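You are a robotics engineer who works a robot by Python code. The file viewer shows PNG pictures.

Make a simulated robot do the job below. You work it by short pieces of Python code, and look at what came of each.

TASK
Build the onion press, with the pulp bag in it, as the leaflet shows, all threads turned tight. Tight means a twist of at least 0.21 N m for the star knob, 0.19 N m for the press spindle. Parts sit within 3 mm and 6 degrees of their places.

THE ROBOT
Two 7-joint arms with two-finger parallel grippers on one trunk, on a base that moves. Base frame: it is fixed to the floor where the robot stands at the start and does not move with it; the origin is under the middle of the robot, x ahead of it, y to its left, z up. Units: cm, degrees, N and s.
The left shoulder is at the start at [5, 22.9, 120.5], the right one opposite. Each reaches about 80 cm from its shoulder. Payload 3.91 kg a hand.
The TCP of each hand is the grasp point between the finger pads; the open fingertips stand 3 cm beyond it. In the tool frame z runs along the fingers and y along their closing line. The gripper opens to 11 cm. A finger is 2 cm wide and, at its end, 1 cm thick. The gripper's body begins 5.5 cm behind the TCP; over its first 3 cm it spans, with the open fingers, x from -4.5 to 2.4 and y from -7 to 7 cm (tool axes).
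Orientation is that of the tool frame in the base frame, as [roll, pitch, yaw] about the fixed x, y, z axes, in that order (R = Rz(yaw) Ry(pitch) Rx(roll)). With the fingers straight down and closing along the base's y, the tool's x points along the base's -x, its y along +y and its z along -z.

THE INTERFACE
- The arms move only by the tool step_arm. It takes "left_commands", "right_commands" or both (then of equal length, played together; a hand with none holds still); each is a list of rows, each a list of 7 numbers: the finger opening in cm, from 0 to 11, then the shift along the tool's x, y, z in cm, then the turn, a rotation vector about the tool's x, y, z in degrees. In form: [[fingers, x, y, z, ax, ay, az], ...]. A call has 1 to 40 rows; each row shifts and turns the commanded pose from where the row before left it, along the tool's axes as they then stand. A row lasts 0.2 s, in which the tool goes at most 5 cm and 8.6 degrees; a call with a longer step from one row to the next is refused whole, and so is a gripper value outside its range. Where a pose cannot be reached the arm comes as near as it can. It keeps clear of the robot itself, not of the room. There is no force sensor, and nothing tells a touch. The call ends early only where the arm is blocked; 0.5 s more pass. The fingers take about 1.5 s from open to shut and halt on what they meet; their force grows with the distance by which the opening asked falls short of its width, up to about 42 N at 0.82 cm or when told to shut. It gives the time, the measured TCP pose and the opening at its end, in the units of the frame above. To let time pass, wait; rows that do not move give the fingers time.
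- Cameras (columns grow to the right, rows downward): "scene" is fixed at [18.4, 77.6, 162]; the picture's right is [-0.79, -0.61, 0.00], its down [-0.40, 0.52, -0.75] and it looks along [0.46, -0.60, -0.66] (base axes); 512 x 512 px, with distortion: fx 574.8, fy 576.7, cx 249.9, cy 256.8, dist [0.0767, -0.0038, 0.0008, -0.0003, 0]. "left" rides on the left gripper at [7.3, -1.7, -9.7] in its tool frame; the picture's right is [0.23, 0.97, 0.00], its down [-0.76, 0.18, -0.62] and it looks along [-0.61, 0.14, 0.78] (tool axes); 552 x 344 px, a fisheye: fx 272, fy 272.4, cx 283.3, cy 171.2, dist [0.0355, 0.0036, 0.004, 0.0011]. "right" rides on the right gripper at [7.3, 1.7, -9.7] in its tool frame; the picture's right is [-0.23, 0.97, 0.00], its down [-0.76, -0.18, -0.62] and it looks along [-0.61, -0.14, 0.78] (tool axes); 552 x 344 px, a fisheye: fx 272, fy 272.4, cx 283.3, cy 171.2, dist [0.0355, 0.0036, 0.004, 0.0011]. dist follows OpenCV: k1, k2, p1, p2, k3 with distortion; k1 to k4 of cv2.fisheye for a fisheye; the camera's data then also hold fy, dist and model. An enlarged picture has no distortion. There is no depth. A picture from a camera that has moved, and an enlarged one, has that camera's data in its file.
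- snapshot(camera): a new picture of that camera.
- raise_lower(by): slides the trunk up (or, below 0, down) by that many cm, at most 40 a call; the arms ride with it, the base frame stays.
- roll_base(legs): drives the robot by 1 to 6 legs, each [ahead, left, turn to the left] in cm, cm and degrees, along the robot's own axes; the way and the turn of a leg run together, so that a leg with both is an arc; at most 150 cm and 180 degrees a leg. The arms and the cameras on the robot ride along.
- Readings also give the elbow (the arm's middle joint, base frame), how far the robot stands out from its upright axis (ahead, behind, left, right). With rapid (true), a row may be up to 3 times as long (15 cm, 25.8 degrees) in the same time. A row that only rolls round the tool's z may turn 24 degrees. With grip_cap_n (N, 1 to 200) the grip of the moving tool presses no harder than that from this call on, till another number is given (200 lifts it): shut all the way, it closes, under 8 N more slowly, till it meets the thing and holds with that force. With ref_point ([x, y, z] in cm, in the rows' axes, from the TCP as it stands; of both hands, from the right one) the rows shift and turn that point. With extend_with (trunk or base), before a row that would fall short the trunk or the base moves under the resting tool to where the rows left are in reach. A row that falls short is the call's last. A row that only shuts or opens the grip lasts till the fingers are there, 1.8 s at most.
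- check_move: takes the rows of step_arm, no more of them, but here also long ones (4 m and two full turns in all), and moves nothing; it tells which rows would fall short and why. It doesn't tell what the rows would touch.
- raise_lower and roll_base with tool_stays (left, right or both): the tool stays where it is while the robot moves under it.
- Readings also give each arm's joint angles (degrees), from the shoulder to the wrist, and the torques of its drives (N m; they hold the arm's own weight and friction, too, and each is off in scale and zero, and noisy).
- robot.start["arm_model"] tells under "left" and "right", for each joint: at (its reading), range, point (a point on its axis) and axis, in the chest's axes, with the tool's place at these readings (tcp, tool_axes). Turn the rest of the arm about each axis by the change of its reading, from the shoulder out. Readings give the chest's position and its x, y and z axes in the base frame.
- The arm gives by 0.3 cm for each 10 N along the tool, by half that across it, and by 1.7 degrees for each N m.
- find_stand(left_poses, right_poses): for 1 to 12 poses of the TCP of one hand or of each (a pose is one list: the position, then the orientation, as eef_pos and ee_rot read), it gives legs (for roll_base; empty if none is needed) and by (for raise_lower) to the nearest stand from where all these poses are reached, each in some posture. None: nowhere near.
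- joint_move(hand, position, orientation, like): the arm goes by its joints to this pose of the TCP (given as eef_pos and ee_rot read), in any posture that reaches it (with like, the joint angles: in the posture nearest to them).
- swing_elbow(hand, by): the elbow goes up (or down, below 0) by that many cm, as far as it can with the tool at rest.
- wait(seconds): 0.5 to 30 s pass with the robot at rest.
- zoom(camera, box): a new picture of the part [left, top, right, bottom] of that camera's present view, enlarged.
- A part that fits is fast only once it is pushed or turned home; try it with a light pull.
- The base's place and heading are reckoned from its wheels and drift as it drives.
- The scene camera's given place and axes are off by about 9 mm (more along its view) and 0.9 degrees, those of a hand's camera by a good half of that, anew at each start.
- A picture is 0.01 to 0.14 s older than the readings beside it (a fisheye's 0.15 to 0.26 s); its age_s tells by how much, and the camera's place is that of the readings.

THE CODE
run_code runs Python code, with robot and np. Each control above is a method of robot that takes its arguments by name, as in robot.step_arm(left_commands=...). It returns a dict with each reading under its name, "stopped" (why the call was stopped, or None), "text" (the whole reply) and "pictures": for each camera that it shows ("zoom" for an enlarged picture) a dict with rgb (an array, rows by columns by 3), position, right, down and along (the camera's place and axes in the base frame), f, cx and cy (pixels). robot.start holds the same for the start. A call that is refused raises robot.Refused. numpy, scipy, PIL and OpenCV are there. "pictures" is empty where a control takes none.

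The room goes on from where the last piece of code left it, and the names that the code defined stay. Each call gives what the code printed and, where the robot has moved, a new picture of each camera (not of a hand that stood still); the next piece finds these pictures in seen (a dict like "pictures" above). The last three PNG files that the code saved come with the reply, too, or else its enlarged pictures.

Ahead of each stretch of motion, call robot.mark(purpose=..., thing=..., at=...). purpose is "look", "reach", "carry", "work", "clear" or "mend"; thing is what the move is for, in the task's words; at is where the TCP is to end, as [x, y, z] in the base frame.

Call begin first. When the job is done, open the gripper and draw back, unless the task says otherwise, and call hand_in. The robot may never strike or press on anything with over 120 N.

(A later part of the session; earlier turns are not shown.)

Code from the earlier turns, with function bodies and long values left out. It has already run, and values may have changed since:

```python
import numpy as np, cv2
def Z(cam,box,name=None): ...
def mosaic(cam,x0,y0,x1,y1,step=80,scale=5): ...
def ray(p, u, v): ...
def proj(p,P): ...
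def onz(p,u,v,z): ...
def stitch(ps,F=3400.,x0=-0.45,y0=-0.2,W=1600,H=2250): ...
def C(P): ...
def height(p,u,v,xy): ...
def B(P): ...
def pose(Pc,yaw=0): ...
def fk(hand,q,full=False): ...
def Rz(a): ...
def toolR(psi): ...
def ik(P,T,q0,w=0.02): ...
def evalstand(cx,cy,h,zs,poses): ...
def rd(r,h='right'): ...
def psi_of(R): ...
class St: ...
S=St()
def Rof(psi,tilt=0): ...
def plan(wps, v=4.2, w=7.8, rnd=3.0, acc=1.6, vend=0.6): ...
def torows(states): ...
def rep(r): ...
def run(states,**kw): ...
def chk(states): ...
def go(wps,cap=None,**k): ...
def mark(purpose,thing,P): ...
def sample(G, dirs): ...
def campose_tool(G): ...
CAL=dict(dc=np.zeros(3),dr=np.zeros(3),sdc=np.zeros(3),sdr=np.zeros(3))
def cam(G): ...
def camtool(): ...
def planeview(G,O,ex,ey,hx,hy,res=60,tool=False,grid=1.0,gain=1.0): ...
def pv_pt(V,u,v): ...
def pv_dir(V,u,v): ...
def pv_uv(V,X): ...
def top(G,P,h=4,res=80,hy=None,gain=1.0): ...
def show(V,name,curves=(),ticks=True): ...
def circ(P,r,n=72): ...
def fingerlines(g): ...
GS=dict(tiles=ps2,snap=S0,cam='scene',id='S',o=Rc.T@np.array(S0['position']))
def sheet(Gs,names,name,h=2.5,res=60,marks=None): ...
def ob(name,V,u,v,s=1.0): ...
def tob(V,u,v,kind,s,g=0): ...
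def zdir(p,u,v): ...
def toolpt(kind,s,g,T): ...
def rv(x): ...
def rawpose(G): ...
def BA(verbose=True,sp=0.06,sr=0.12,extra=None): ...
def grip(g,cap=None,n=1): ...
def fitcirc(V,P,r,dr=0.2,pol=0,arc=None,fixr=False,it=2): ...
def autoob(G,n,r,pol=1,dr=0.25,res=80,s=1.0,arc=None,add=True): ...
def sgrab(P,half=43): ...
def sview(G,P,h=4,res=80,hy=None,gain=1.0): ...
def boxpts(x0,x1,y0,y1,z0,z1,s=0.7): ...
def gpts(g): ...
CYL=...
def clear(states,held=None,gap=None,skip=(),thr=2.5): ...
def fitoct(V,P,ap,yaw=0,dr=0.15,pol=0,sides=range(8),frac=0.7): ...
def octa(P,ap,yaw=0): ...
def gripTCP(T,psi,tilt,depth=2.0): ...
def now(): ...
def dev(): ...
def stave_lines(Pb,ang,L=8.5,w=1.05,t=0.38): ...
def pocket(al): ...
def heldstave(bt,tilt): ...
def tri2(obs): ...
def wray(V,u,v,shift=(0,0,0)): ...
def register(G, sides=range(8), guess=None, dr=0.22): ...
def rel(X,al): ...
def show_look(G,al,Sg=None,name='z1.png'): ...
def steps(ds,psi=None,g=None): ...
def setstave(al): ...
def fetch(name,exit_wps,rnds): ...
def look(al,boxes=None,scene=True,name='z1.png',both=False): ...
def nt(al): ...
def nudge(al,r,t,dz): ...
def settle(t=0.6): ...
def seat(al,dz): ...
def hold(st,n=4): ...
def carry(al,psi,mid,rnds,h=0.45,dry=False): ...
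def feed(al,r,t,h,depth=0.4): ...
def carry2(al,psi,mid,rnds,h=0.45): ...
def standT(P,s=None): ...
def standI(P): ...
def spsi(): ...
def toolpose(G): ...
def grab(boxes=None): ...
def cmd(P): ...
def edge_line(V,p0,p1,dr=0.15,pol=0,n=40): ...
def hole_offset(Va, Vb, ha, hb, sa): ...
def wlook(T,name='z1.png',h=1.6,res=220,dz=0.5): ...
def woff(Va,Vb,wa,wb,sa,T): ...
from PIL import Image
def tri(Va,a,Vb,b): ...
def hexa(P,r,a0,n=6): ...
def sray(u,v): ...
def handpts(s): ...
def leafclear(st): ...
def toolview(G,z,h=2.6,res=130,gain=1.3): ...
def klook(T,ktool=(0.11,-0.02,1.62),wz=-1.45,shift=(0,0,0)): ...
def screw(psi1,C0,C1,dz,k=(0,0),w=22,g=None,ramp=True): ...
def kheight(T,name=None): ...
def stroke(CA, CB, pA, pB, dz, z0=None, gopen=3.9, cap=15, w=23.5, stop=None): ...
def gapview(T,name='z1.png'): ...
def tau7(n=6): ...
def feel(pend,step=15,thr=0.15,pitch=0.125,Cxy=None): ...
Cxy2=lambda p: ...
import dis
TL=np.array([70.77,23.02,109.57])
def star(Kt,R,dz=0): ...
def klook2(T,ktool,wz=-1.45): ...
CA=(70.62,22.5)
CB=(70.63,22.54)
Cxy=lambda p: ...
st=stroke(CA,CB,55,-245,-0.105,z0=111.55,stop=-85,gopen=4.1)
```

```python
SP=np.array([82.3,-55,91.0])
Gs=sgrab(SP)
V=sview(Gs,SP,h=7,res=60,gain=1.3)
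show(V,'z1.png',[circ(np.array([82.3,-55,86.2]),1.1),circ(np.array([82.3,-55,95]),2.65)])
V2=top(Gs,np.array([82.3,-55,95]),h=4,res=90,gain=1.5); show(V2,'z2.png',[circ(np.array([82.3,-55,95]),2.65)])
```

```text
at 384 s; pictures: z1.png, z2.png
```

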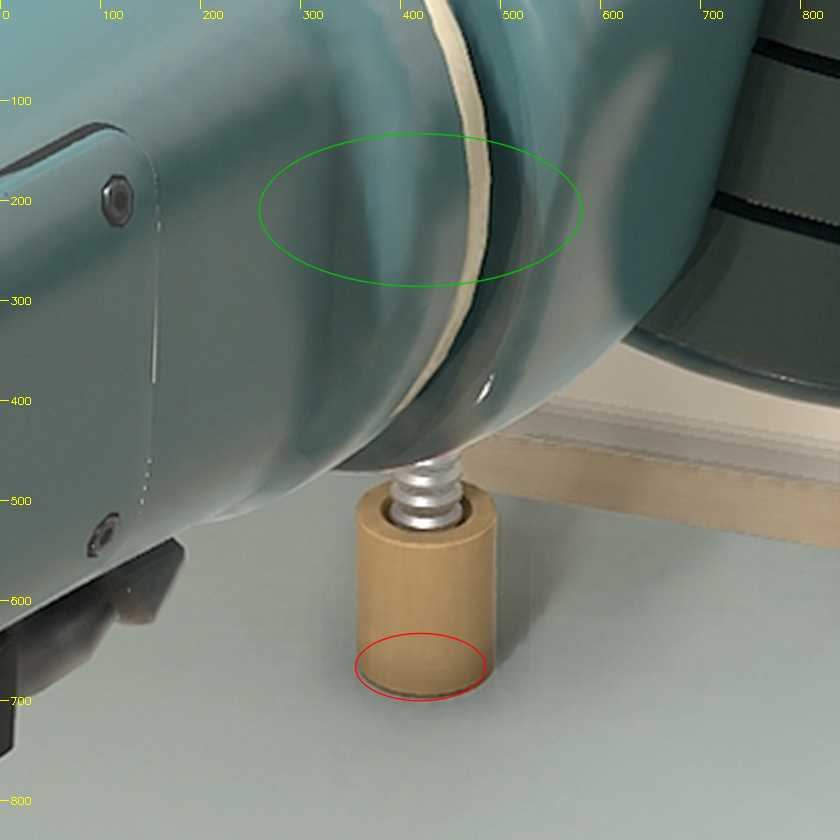

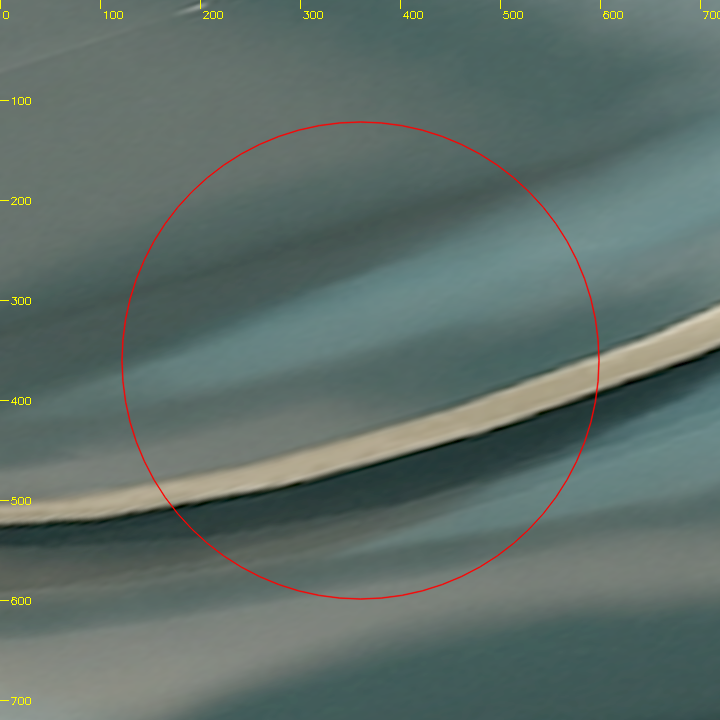

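```python
print(GS.keys(), len(GS['tiles']))
A=np.array([82.26,-55.2,0])
V=sview(GS,A+[0,0,91],h=7,res=60,gain=1.3)
show(V,'z1.png',[circ(A+[0,0,86.2],1.16),circ(A+[0,0,89.07],1.16),circ(A+[0,0,95],2.65)])
V2=top(GS,A+[0,0,95],h=4,res=90,gain=1.5); show(V2,'z2.png',[circ(A+[0,0,95],2.65)])
```

```text
dict_keys(['tiles', 'snap', 'cam', 'id', 'o', 'M']) 24
at 384 s; pictures: z1.png, z2.png
```

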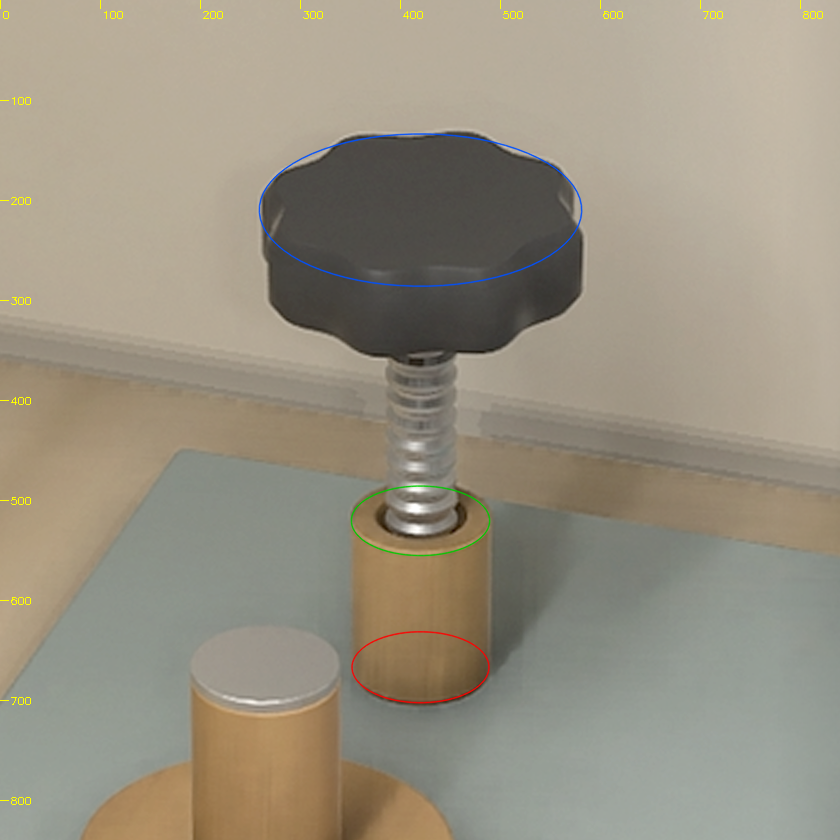

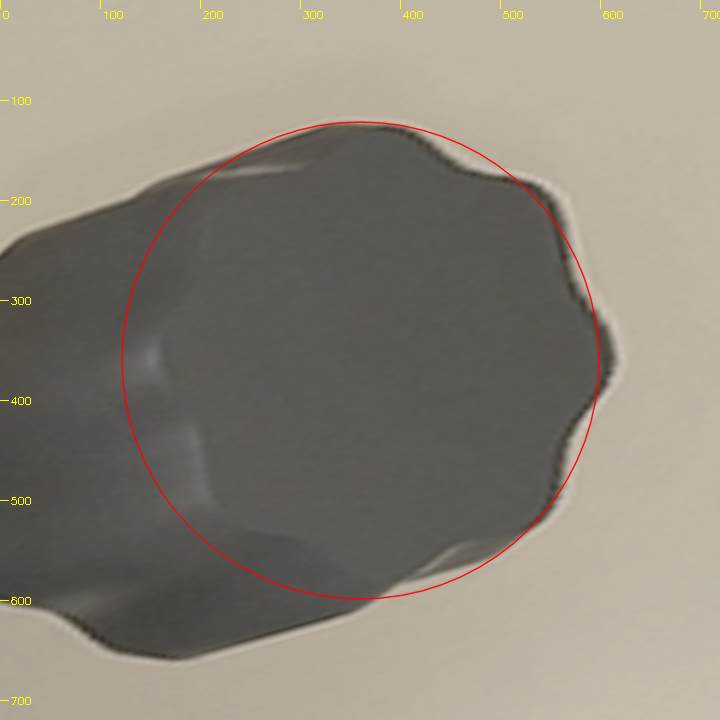

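```python
r=robot.zoom(camera='scene',box=[0,0,200,200]); Image.fromarray(r['pictures']['zoom']['rgb']).resize((900,900)).save('z1.png')
p=robot.snapshot(camera='scene')['pictures']['scene']
o,d=sray(166,131); print('bench corner',o+d*(84.2-o[2])/d[2])
for uv in((0,55),(70,0),(0,36),(45,0)):
    o,d=sray(*uv); print(uv,[np.round(o+d*(x-o[0])/d[0],1) for x in(80,108)])
r=robot.snapshot(camera='left'); Image.fromarray(r['pictures']['left']['rgb']).resize((1104,688)).save('z2.png')
```

```text
bench corner [107.01 -62.76  84.2 ]
(0, 55) [array([ 80. ,  24.2, 141.6]), array([108. ,  -9.2, 125.3])]
(70, 0) [array([ 80. ,  11.8, 142.4]), array([108. , -31.3, 126.8])]
(0, 36) [array([ 80. ,  23.5, 142.9]), array([108. , -10.4, 127.7])]
(45, 0) [array([ 80. ,  16. , 143.7]), array([108. , -23.9, 129. ])]
at 384 s; pictures: z1.png, z2.png
```

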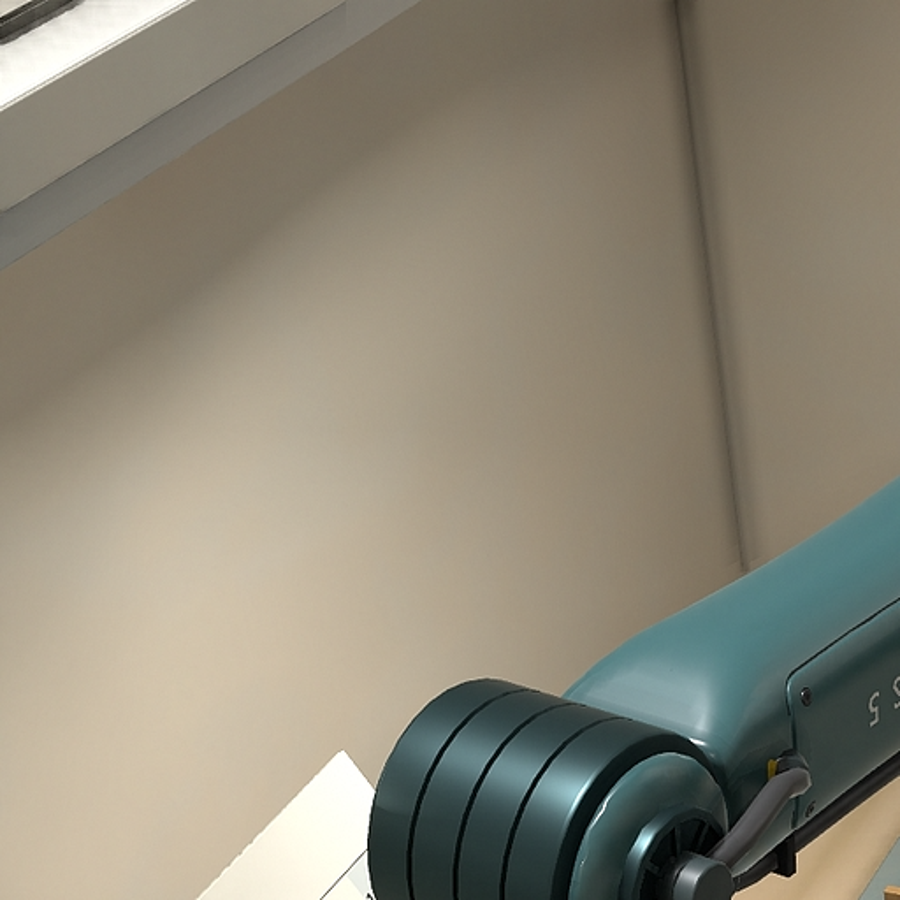

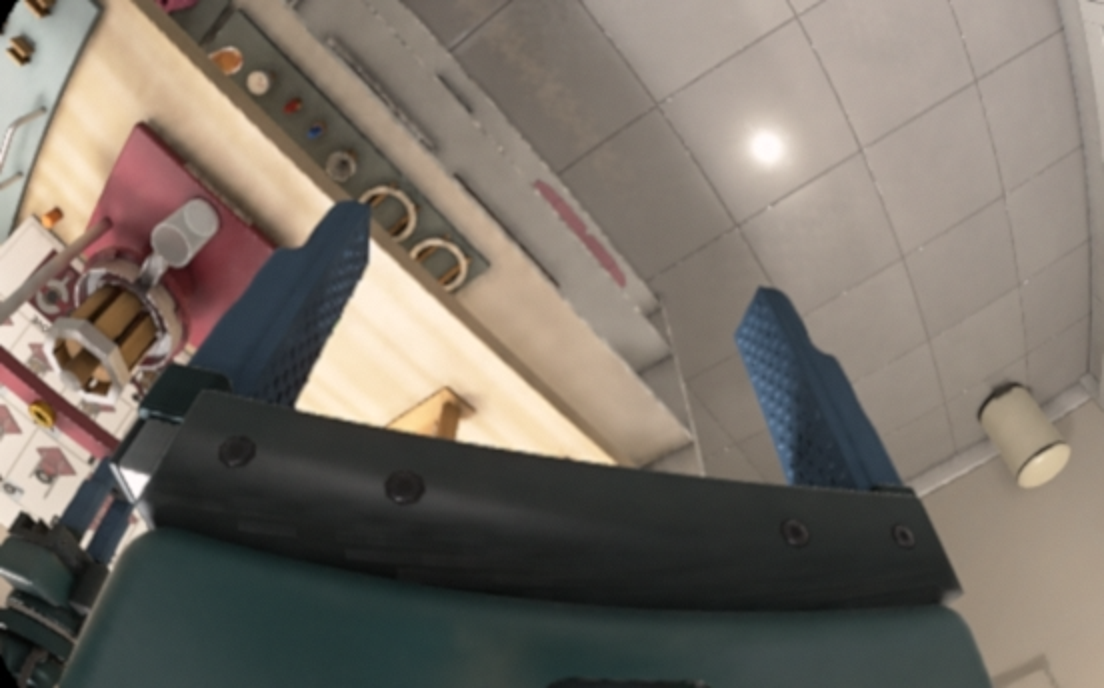

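```python
CYL['knobL']=(70.77,23.02,1.6,110.05); CYL['spindle']=(82.26,-55.2,2.65,95.15)
OFF0=np.array([0.05,0.05,0.05])
ST=np.array([82.26,-55.2,95.13])
Pk=cmd(ST+np.array([0,0,4.7])); print(Pk)
st0=np.array([[70.63,22.54,111.46,-233,4.2,0]])
keep=(S.P.copy(),S.psi,S.g); S.g=4.2
st=plan([(np.array([70.63,22.54,116.8]),-229,4.8),(np.array([74,-15,116]),-140,6.8),(np.array([Pk[0]-0.5,Pk[1]+1.5,106]),-69,6.8),(Pk,-67.5,6.8)],w=8.3,rnd=3)
S.P,S.psi,S.g=keep
st=hold(np.vstack([st0,st]),4)
print(len(st)); print(np.round(st[:6],2)); print(chk(st)['text']); clear(st[2:]); print(leafclear(st)); print(min(handpts(s)[:,1].min() for s in st))
print(chk(np.vstack([st[-1:],[np.r_[Pk-[0,0,3.4],-67.5,6.8,0]]]))['text'])
```

```text
[ 81.8  -55.89  99.78]
31
[[  70.63   22.54  111.46 -233.      4.2     0.  ]
 [  70.63   22.54  112.57 -232.17    4.32    0.  ]
 [  70.65   22.34  115.23 -229.71    4.63    0.  ]
 [  70.91   19.46  116.73 -221.71    4.96    0.  ]
 [  71.22   16.01  116.66 -213.51    5.15    0.  ]
 [  71.53   12.55  116.59 -205.32    5.33    0.  ]]
31 rows: every row is in reach
every row is in reach
clear {'postL': (2.01, 0.0), 'studL': (-0.17, 0.0), 'spindle': (1.82, 25.0), 'bar1': (1.21, 0.0), 'knobL': (-1.35, 0.0)}
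(np.float64(17.6), 0)
-62.73112802957991
2 rows: every row is in reach
every row is in reach
at 384 s; pictures: scene
```

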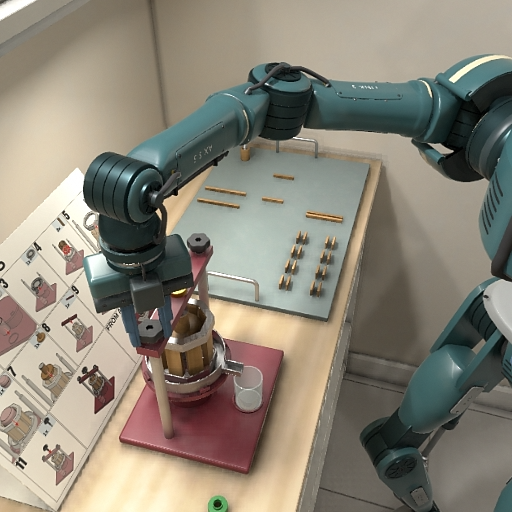

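```python
V=sview(GS,A+[0,0,91],h=7,res=60,gain=1.3)
for uv,z in(((500,436),84.2),((100,375),84.2),((800,484),84.2),((500,497),86.2)):
    o,d=wray(V,*uv); print(uv,o+d*(z-o[2])/d[2])
def handpts2(s):
    R=toolR(s[3]); P=s[:3]
    pts=[[x,y,-6] for x in(-2.4,2.4) for y in(-5.8,5.8)]+[[-4.6,y,-6] for y in(-2.5,2.5)]+[[x,y,0] for x in(-1,1) for y in(-s[4]/2-1.6,s[4]/2+1.6)]
    return standT(P)+np.array(pts)@R.T
print(handpts2(st[-1])[:,1].min())
```

```text
(500, 436) [ 84.25 -66.52  84.2 ]
(100, 375) [ 91.94 -66.51  84.2 ]
(800, 484) [ 78.58 -66.45  84.2 ]
(500, 497) [ 82.62 -61.09  86.2 ]
-60.45697577627229
at 384 s; pictures: none, as the robot has not moved
```

```python
mark('clear','second star knob',np.array([70.63,22.54,116.0]))
run(st[:1])
mark('reach','press spindle',Pk-np.array([0,0,3.4]))
run(st[1:])
G=grab(); P,R=toolpose(G); print(P)
V=top(G,ST,h=4,res=90,gain=1.3)
show(V,'z1.png',[circ(ST,2.6)])
V2=sview(sgrab(ST),ST,h=5,res=80,gain=1.3)
show(V2,'z2.png',[circ(ST,2.6)]+[P+np.array([[1,y,3],[-1,y,3]])@R.T for y in(-3.4,3.4)])
```

```text
t 384.2 cmd [ 70.63  22.54 111.46] -233.0 meas-cmd [ 0.17  0.03 -0.2 ] [ 0.48 -0.14 -0.1 ] gap 4.2 stop None
   q [102.3, 11.6, -94.8, 51.8, -79.2, 95.1, 131.0] tau [13.62, -0.33, 5.33, -1.93, -0.2, -0.12, 0.02] chest [ 18.09  -6.36 120.71] elb [ 62.39  -6.37 127.07]
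t 390.3 cmd [ 81.8  -55.89  99.78] -67.5 meas-cmd [ 0.04  0.1  -0.32] [0.24 0.21 0.  ] gap 6.81 stop None
   q [97.5, 98.7, -99.0, 48.6, -89.6, 88.2, -124.9] tau [2.36, -1.18, 5.02, -0.87, -0.21, -0.09, -0.03] chest [ 18.19  -6.23 120.17] elb [ 52.94 -47.29 119.62]
[ 82.06 -55.18  99.58]
at 390 s; pictures: scene, right, z1.png, z2.png
```

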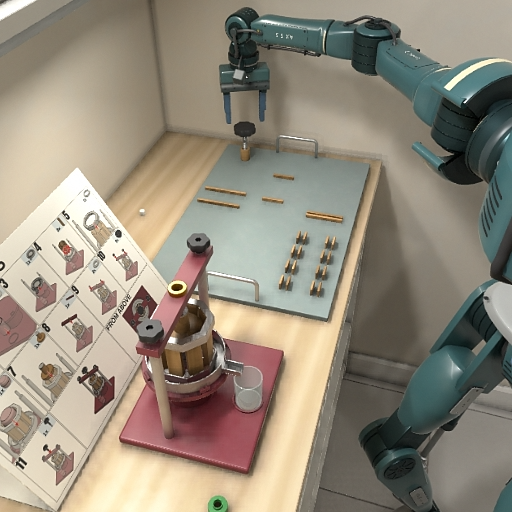

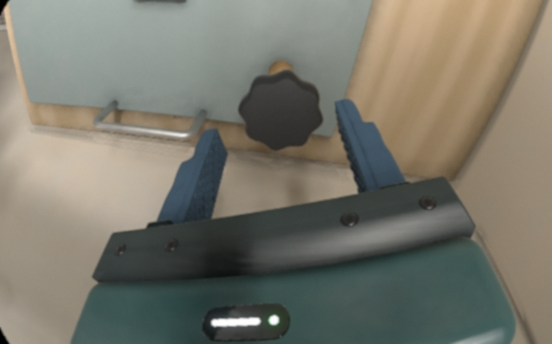

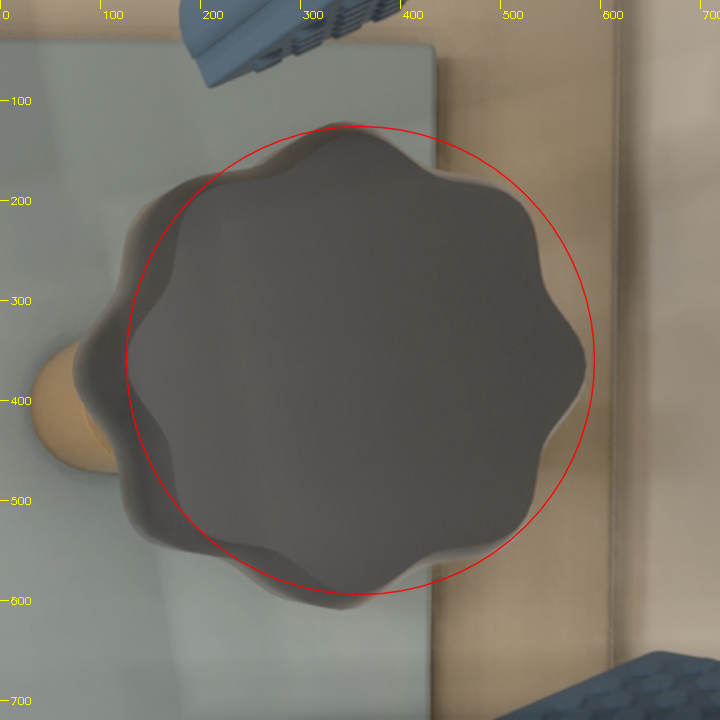

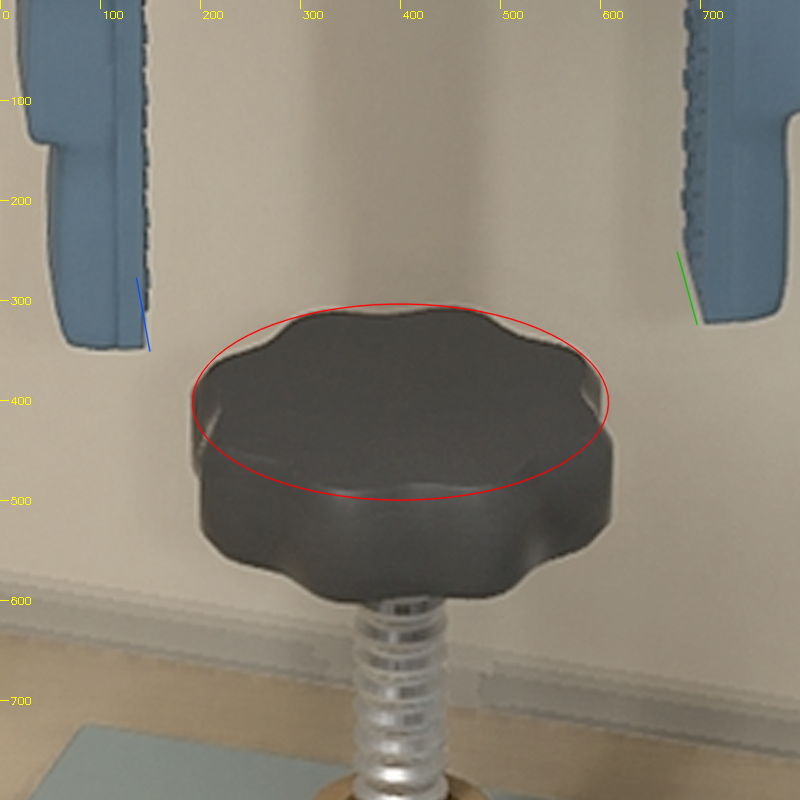

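```python
Pg=np.array([81.96,-55.88,96.5])
st=plan([(Pg,-68,5.9)],v=1.4)
run(hold(st,3))
G=grab(); P,R=toolpose(G); print(P)
Q=np.array([P[0],P[1],95.13])
V=top(G,Q,h=4,res=90,gain=1.3)
show(V,'z1.png',[circ(Q,2.57)])
V2=sview(sgrab(ST),ST,h=5,res=80,gain=1.3)
show(V2,'z2.png',[circ(ST,2.57)]+[P+np.array([[1,y,3],[-1,y,3]])@R.T for y in(-2.95,2.95)])
```

```text
t 391.8 cmd [ 81.96 -55.88  96.5 ] -68.0 meas-cmd [ 0.04  0.01 -0.26] [0.28 0.11 0.  ] gap 5.87 stop None
   q [94.7, 96.9, -106.2, 46.0, -82.2, 81.6, -125.7] tau [2.78, -0.63, 4.86, -1.32, -0.26, -0.14, 0.02] chest [ 18.19  -6.23 120.17] elb [ 53.35 -47.09 119.82]
[ 82.36 -55.22  96.22]
at 392 s; pictures: scene, right, z1.png, z2.png
```

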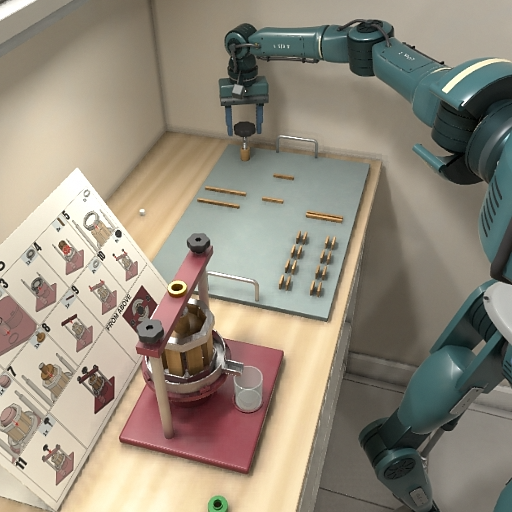

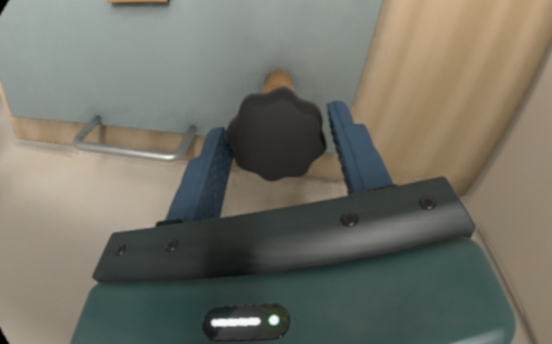

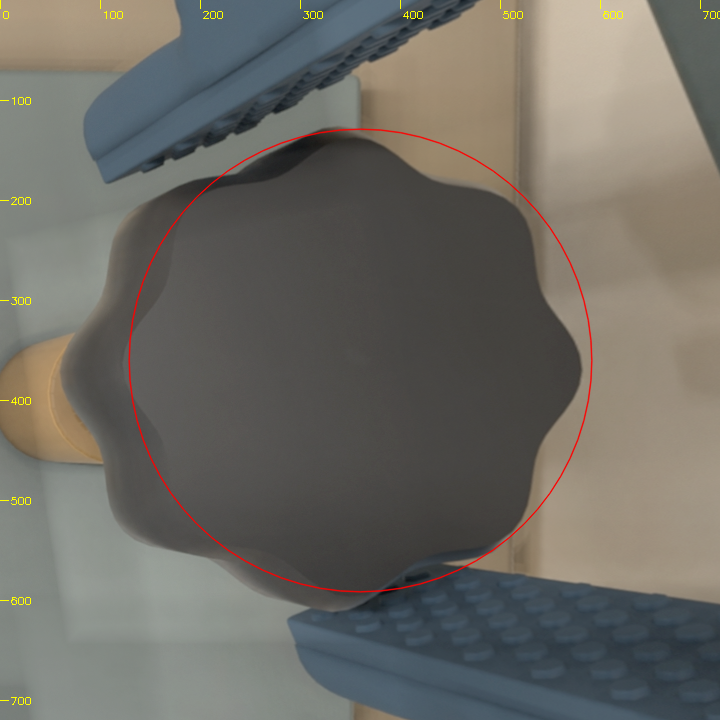

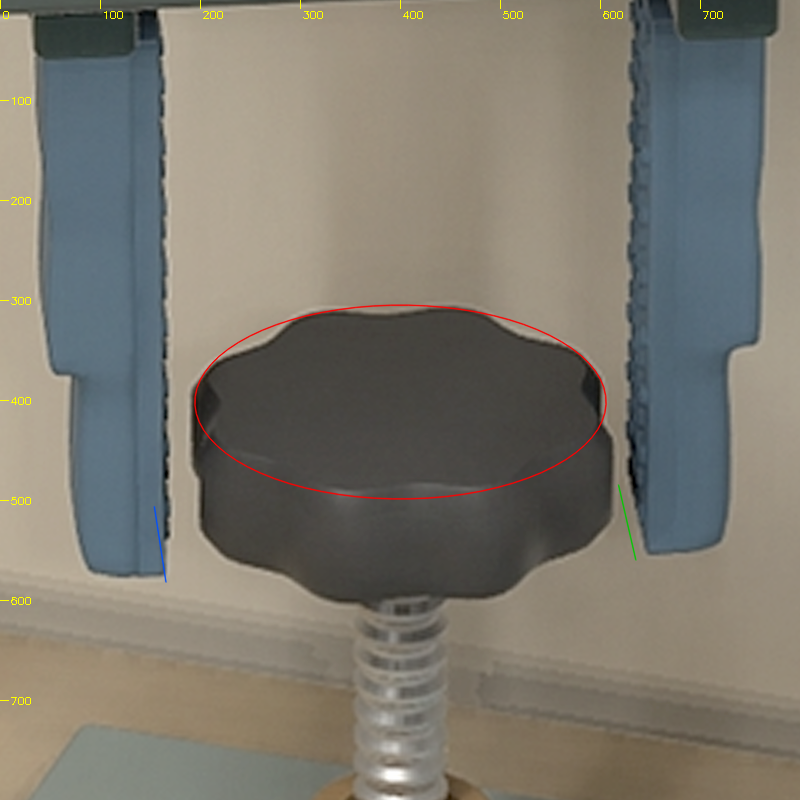

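```python
grip(0,20)
settle(0.5)
G=grab(); P,R=toolpose(G); print(P)
Q=np.array([P[0],P[1],95.13])
V=top(G,Q,h=4,res=90,gain=1.3)
show(V,'z1.png',[circ(Q,2.57)])
V2=sview(sgrab(ST-[0,0,3]),ST-[0,0,3],h=7,res=60,gain=1.3)
show(V2,'z2.png',[circ(ST,2.57),np.array([ST,ST-[0,0,9]])]+[P+np.array([[1,y,3],[-1,y,3]])@R.T for y in(-2.45,2.45)])
```

```text
t 393.0 cmd [ 81.96 -55.88  96.5 ] -68.0 meas-cmd [ 0.02  0.01 -0.25] [0.28 0.11 0.  ] gap 4.94 stop None
   q [94.7, 96.9, -106.2, 46.0, -82.2, 81.6, -125.7] tau [2.14, -0.96, 4.82, -1.58, -0.23, -0.18, -0.01] chest [ 18.19  -6.23 120.17] elb [ 53.35 -47.09 119.82]
t 393.5 cmd [ 81.96 -55.88  96.5 ] -68.0 meas-cmd [ 0.02  0.01 -0.25] [0.28 0.11 0.  ] gap 4.94 stop None
   q [94.7, 96.9, -106.2, 46.1, -82.2, 81.6, -125.7] tau [2.38, -1.01, 4.75, -1.45, -0.22, -0.14, -0.02] chest [ 18.19  -6.23 120.17] elb [ 53.35 -47.09 119.82]
[ 82.36 -55.22  96.22]
at 394 s; pictures: scene, right, z1.png, z2.png
```

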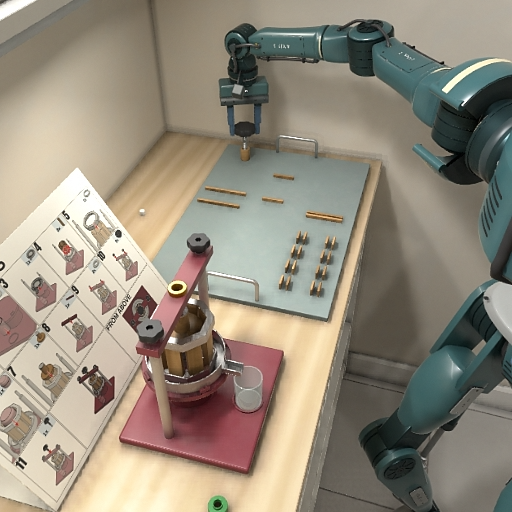

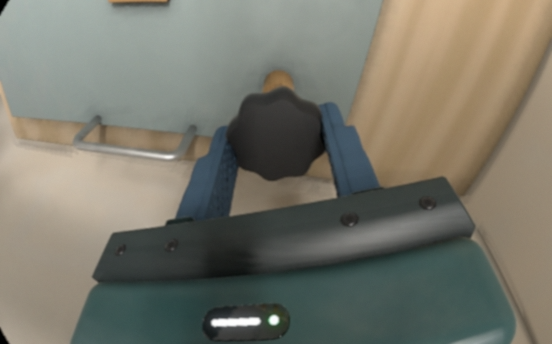

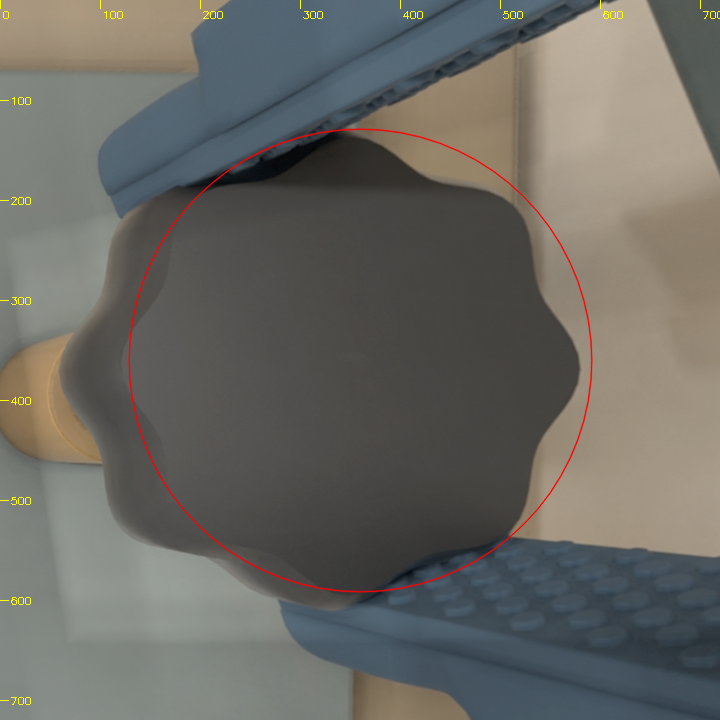

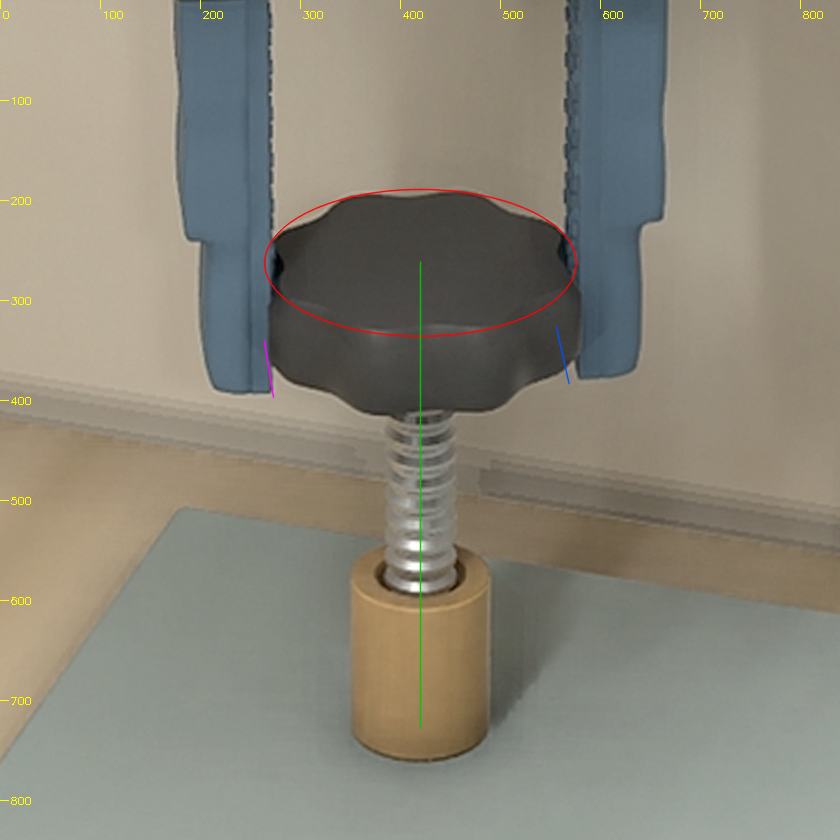

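```python
NT=np.array([70.84,14.23,108.85])
Ph=np.array([70.67,13.8,119.6])
mark('carry','press spindle',Ph-np.array([0,0,1.5]))
st1=np.array([[81.96,-55.88,z,-68,0,0] for z in(96.9,97.8,99.0,100.4)])
keep=(S.P.copy(),S.psi,S.g); S.P=st1[-1,:3].copy()
st=plan([(np.array([81.96,-55.88,104]),-66,0),(np.array([76,-14,121.5]),22,0),(np.array([70.67,13.8,122.6]),60,0),(Ph,60,0)],w=8.0,rnd=2.5)
S.P,S.psi,S.g=keep
st=hold(np.vstack([st1,st]),4)
print(len(st)); print(chk(st)['text']); print(np.round(st[:9],2)); print(np.round(st[-12:-3],2))
tip=np.array([standT(s[:3])-[0,0,10.1] for s in st])
print('tip over right knob',min(t[2] for t in tip if np.hypot(t[0]-70.9,t[1]-5.44)<4.5) if any(np.hypot(t[0]-70.9,t[1]-5.44)<4.5 for t in tip) else None)
```

```text
30
30 rows: right hand would fall short: row 23, 24 (row 23: joint 1, 2 at its end (1 is at the shoulder); short by 1.7 cm and 2.0 degrees; another posture of the arm reaches the last pose; with extend_with the robot looks for a place from which the rows are in reach)
right hand would fall short: row 23, 24 (row 23: joint 1, 2 at its end (1 is at the shoulder); short by 1.7 cm and 2.0 degrees; another posture of the arm reaches the last pose; with extend_with the robot looks for a place from which the rows are in reach)
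[[ 81.96 -55.88  96.9  -68.     0.     0.  ]
 [ 81.96 -55.88  97.8  -68.     0.     0.  ]
 [ 81.96 -55.88  99.   -68.     0.     0.  ]
 [ 81.96 -55.88 100.4  -68.     0.     0.  ]
 [ 81.96 -55.88 101.5  -67.39   0.     0.  ]
 [ 81.84 -55.03 103.98 -64.42   0.     0.  ]
 [ 81.33 -51.44 105.86 -56.67   0.     0.  ]
 [ 80.79 -47.68 107.42 -48.78   0.     0.  ]
 [ 80.26 -43.93 108.99 -40.89   0.     0.  ]]
[[ 74.41  -5.69 121.83  33.36   0.     0.  ]
 [ 73.63  -1.62 121.99  38.92   0.     0.  ]
 [ 72.85   2.44 122.15  44.47   0.     0.  ]
 [ 72.07   6.51 122.31  50.03   0.     0.  ]
 [ 71.29  10.57 122.47  55.59   0.     0.  ]
 [ 70.77  13.3  121.85  59.32   0.     0.  ]
 [ 70.67  13.8  120.19  60.     0.     0.  ]
 [ 70.67  13.8  119.6   60.     0.     0.  ]
 [ 70.67  13.8  119.6   60.     0.     0.  ]]
tip over right knob 112.05056868946772
at 394 s; pictures: scene
```

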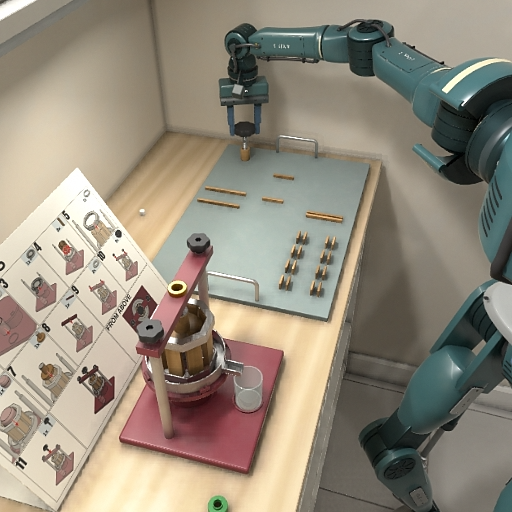

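```python
z0=S.r['right_eef_pos'][2]; c0=S.r['chest position'] if 'chest position' in S.r else None
r=robot.raise_lower(by=6)
print(r['text']); print(C(np.array(r['right_eef_pos']))-S.P, z0, c0)
S.r=r; S.P=S.P+np.array([0,0,6.0])
st=plan([(np.array([81.5,-52,106.5]),-58,0),(np.array([76,-14,121.5]),22,0),(np.array([70.67,13.8,122.6]),60,0),(Ph,60,0)],w=8.0,rnd=2.5)
st=hold(st,4)
print(len(st)); print(chk(st)['text']); print(np.round(st[:4],2))
```

```text
time: 394.8
left_eef_pos: [15.15, 35.62, 125.99]
left_ee_rot: [-180.0, 0.0, -121.4]
left_finger_gap: 11.04
left_joint angles: [-11.4, 128.8, 45.2, 129.5, -42.9, 85.4, -122.7]
left_joint torques: [6.27, 5.38, 3.55, -4.94, 0.08, 0.11, -0.02]
left_elbow: [-14.95, 33.52, 146.14]
right_eef_pos: [96.43, -22.71, 102.17]
right_ee_rot: [-179.9, -0.2, 133.1]
right_finger_gap: 4.94
right_joint angles: [95.0, 96.9, -106.4, 46.0, -82.3, 81.6, -125.7]
right_joint torques: [2.66, -0.73, 5.13, -1.24, -0.29, -0.04, 0.02]
right_elbow: [66.92, -24.59, 125.51]
trunk travel left (down, up): [-48.2, 2.1]
robot x, y, heading: [19.07, 0.51, 58.8]
stands out: [32.5, 29.5, 53.2, 83.1]
chest position: [19.25, 0.68, 126.12]
chest axes: [[0.5198, 0.8543, -0.0001], [-0.8543, 0.5198, 0.0002], [0.0002, 0.0, 1.0]]
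[-0.07  0.12  5.67] 96.25 [19.22, 0.7, 120.17]
26
26 rows: every row is in reach
every row is in reach
[[ 81.87 -55.13 103.27 -66.07   0.     0.  ]
 [ 81.65 -53.3  105.14 -61.36   0.     0.  ]
 [ 81.21 -49.96 107.3  -53.71   0.     0.  ]
 [ 80.67 -46.3  108.75 -46.     0.     0.  ]]
at 395 s; pictures: scene, right, left
```

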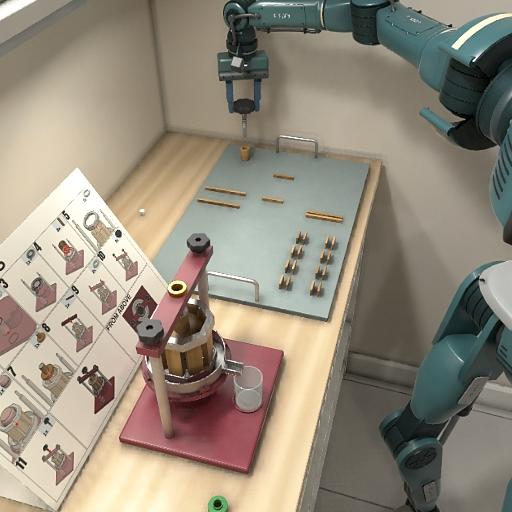

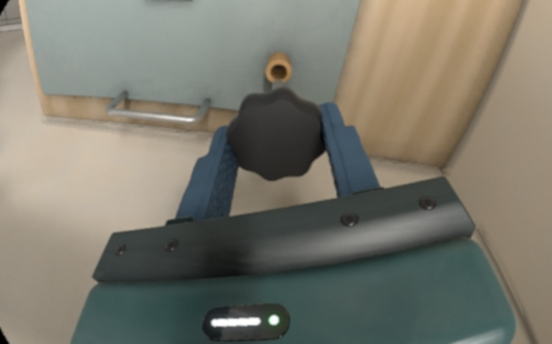

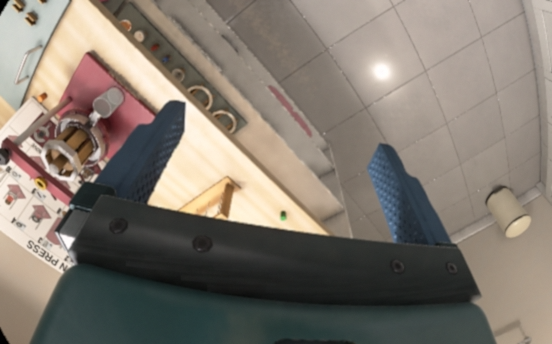

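```python
G=grab(); P,R=toolpose(G); print(P)
Q=np.array([P[0],P[1],96.6])
V2=sview(sgrab(Q),Q,h=6.5,res=65,gain=1.3)
show(V2,'z2.png',[circ(P+R@np.array([0,0,1.2]),2.57),circ(P+R@np.array([0,0,10.1]),0.6),np.array([P,P+R@np.array([0,0,10.1])])])
Qt=P+R@np.array([0,0,10.1])
V=top(G,Qt,h=2,res=150,gain=1.3); show(V,'z1.png',[circ(Qt,0.6)])
```

```text
[ 88.23 -66.2  232.01]
at 395 s; pictures: z2.png, z1.png
```

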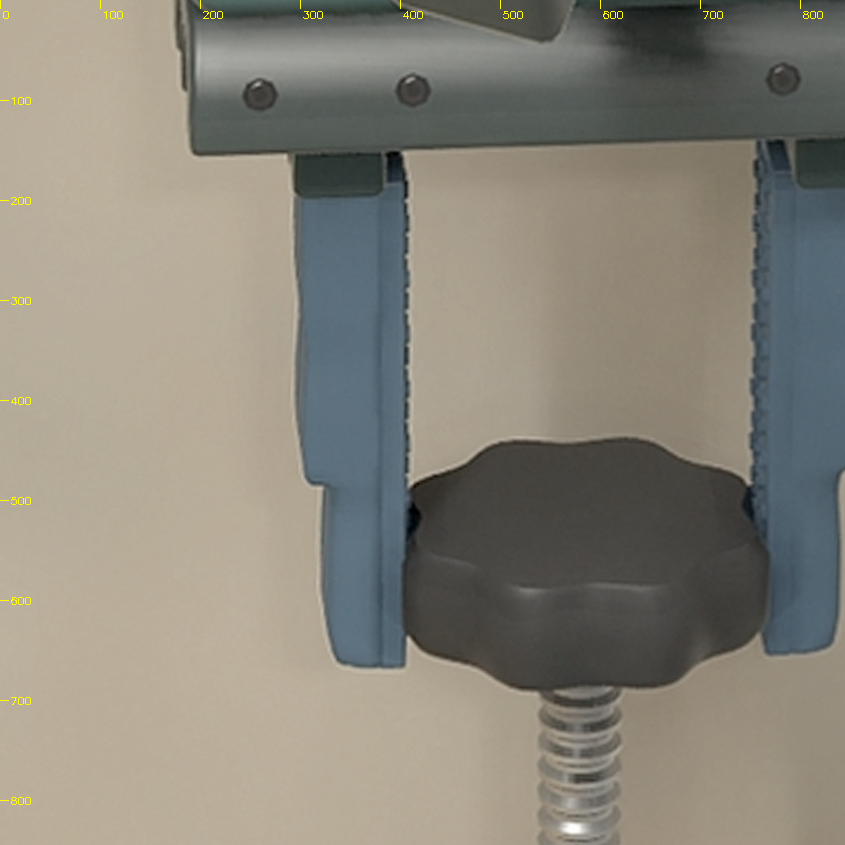

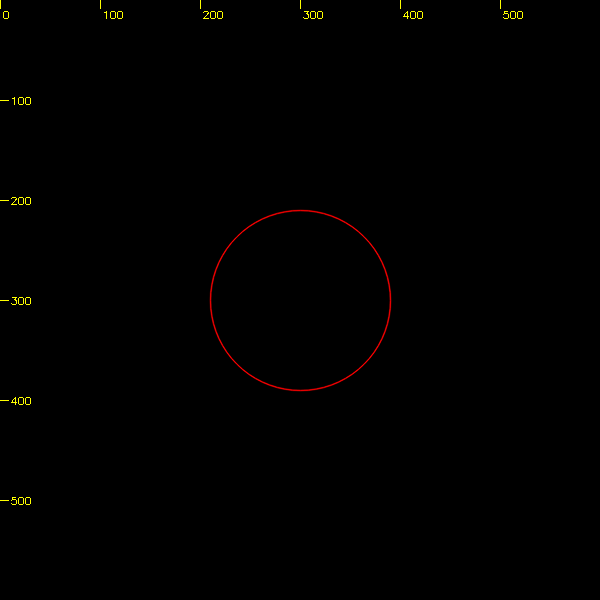

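```python
import types
def names(f):
    s=set(f.__code__.co_names)
    for c in f.__code__.co_consts:
        if isinstance(c,types.CodeType): s|=set(c.co_names)
    return s
for n,f in list(globals().items()):
    if isinstance(f,types.FunctionType) and names(f)&{'c0','z0','A','H','tip','W','ST','NT','SP','sh','o','p','d'}:
        print(n,names(f)&{'c0','z0','A','H','tip','W','ST','NT','SP','sh','o','p','d'})
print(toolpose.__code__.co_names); dis.dis(toolpose)
```

```text
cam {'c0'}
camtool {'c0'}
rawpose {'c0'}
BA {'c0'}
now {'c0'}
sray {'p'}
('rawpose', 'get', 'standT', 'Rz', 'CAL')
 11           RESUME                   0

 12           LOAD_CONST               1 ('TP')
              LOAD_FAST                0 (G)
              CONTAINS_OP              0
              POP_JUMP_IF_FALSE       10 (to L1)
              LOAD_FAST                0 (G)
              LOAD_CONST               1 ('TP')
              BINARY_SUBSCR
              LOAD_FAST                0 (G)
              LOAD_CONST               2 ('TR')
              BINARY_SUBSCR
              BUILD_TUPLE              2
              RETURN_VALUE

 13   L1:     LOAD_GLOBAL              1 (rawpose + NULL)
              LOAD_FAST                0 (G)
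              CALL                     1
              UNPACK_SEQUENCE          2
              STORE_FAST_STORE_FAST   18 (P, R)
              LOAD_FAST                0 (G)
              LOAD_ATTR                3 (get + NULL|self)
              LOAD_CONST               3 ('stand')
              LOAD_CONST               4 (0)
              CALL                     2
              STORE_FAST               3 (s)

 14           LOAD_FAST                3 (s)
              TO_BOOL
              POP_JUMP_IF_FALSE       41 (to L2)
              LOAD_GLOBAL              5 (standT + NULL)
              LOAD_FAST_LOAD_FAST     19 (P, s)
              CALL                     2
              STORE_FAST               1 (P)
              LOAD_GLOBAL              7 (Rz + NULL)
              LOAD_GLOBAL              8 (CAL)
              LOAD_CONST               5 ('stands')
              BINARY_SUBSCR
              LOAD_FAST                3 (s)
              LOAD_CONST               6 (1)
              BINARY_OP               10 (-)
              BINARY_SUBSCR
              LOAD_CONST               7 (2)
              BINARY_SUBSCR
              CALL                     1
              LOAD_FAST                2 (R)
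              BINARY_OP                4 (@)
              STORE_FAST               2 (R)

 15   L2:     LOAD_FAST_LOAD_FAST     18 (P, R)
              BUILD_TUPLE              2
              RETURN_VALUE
at 395 s; pictures: none, as the robot has not moved
```

```python
dis.dis(rawpose); dis.dis(camtool)
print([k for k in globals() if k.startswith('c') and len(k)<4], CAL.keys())
```

```text
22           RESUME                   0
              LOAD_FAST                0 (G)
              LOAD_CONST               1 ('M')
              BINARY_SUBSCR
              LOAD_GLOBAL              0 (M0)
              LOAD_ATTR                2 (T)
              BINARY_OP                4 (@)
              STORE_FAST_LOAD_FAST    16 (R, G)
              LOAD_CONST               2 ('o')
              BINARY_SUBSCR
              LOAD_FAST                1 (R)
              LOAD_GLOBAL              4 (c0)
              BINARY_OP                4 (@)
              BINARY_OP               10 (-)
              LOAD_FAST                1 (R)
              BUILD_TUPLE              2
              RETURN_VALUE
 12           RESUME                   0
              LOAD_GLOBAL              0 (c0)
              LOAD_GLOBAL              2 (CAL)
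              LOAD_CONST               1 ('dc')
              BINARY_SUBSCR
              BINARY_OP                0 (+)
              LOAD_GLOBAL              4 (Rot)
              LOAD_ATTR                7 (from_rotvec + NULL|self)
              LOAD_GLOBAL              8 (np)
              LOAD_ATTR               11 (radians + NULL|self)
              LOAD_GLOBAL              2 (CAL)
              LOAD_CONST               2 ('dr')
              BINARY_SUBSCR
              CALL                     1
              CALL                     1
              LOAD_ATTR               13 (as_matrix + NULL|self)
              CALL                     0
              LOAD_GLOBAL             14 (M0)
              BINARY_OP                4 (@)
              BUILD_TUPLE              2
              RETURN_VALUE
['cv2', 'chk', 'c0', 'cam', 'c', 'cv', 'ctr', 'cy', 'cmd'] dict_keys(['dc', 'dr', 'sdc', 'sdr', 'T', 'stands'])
at 395 s; pictures: none, as the robot has not moved
```

```python
c0=np.array([7.3,1.7,-9.7]); print(c0+CAL['dc'])
G=grab(); P,R=toolpose(G); print(P, standT(C(np.array(S.r['right_eef_pos']))))
Q=np.array([P[0],P[1],96.6])
V2=sview(sgrab(Q),Q,h=6.5,res=65,gain=1.3)
show(V2,'z2.png',[circ(P+R@np.array([0,0,1.2]),2.57),circ(P+R@np.array([0,0,10.1]),0.6),np.array([P,P+R@np.array([0,0,10.1])])])
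Qt=P+R@np.array([0,0,10.1])
V=top(G,Qt,h=2,res=150,gain=1.3); show(V,'z1.png',[circ(Qt,0.6)])
```

```text
[  7.62   2.11 -10.8 ]
[ 82.42 -55.34 102.17] [ 82.29 -55.11 102.17]
at 395 s; pictures: z2.png, z1.png
```

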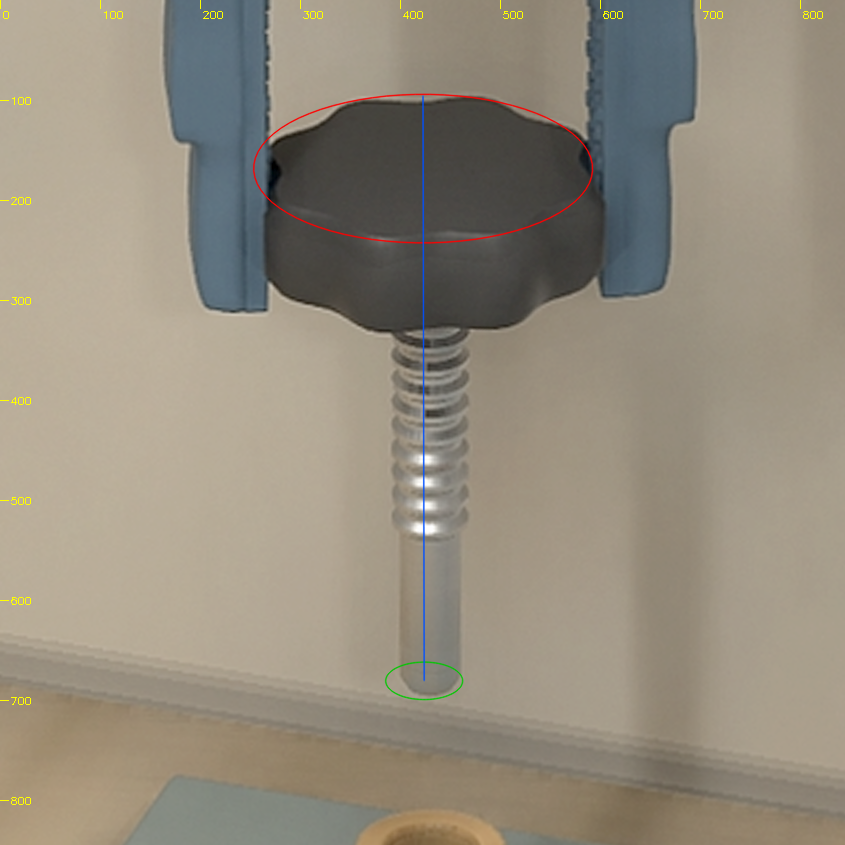

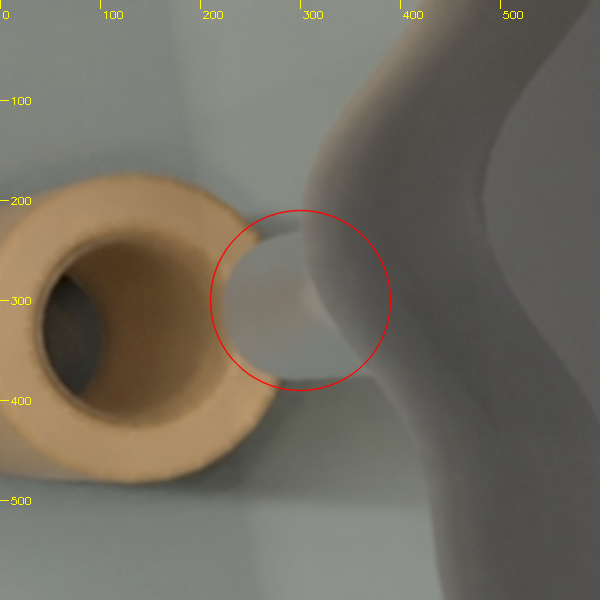

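```python
c0=np.array([7.27,1.69,-9.7])
Ph=np.array([70.67,13.8,119.9])
st=plan([(np.array([81.5,-52,106.5]),-58,0),(np.array([76,-14,121.5]),22,0),(np.array([70.67,13.8,122.8]),60,0),(Ph,60,0)],w=8.0,rnd=2.5)
st=hold(st,4)
print(chk(st)['text'])
run(st)
def slook(T,tipz=10.15):
    G=grab(); P,R=toolpose(G); Qt=P+R@np.array([0.04,-0.03,tipz]); print('tool-T',P-T,'tip-T',Qt-T,'axis',R[:,2])
    Vw=top(G,T,h=2.2,res=160)
    Q=T+np.array([0,0,0.8]); Vs=sview(sgrab(Q),Q,h=2.75,res=128,gain=1.3)
    show(Vw,'a.png',[circ(T,1.35),circ(T,0.65),circ(Qt,0.4)])
    show(Vs,'b.png',[circ(T,1.35),circ(T,0.65),circ(Qt,0.4),np.array([Qt,P])])
    a=Image.open('a.png'); b=Image.open('b.png')
    im=Image.new('RGB',(a.width+b.width,max(a.height,b.height))); im.paste(a,(0,0)); im.paste(b,(a.width,0)); im.save('z1.png')
    import os; os.remove('a.png'); os.remove('b.png')
    return G,Vw,Vs,Qt
G,Vw,Vs,Qt=slook(NT)
```

```text
26 rows: every row is in reach
every row is in reach
t 400.1 cmd [ 70.67  13.8  119.9 ] 60.0 meas-cmd [ 0.08 -0.01 -0.03] [ 0.14  0.04 -0.3 ] gap 4.94 stop None
   q [102.7, 29.3, -87.0, 74.6, -81.5, 101.4, -155.5] tau [13.09, -0.44, 6.26, -1.39, -0.26, -0.1, 0.01] chest [ 18.01  -6.32 126.17] elb [ 66.18 -15.26 132.62]
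tool-T [-0.24  0.03 11.02] tip-T [-0.24  0.03  0.87] axis [-0.  0. -1.]
at 400 s; pictures: scene, right, z1.png
```

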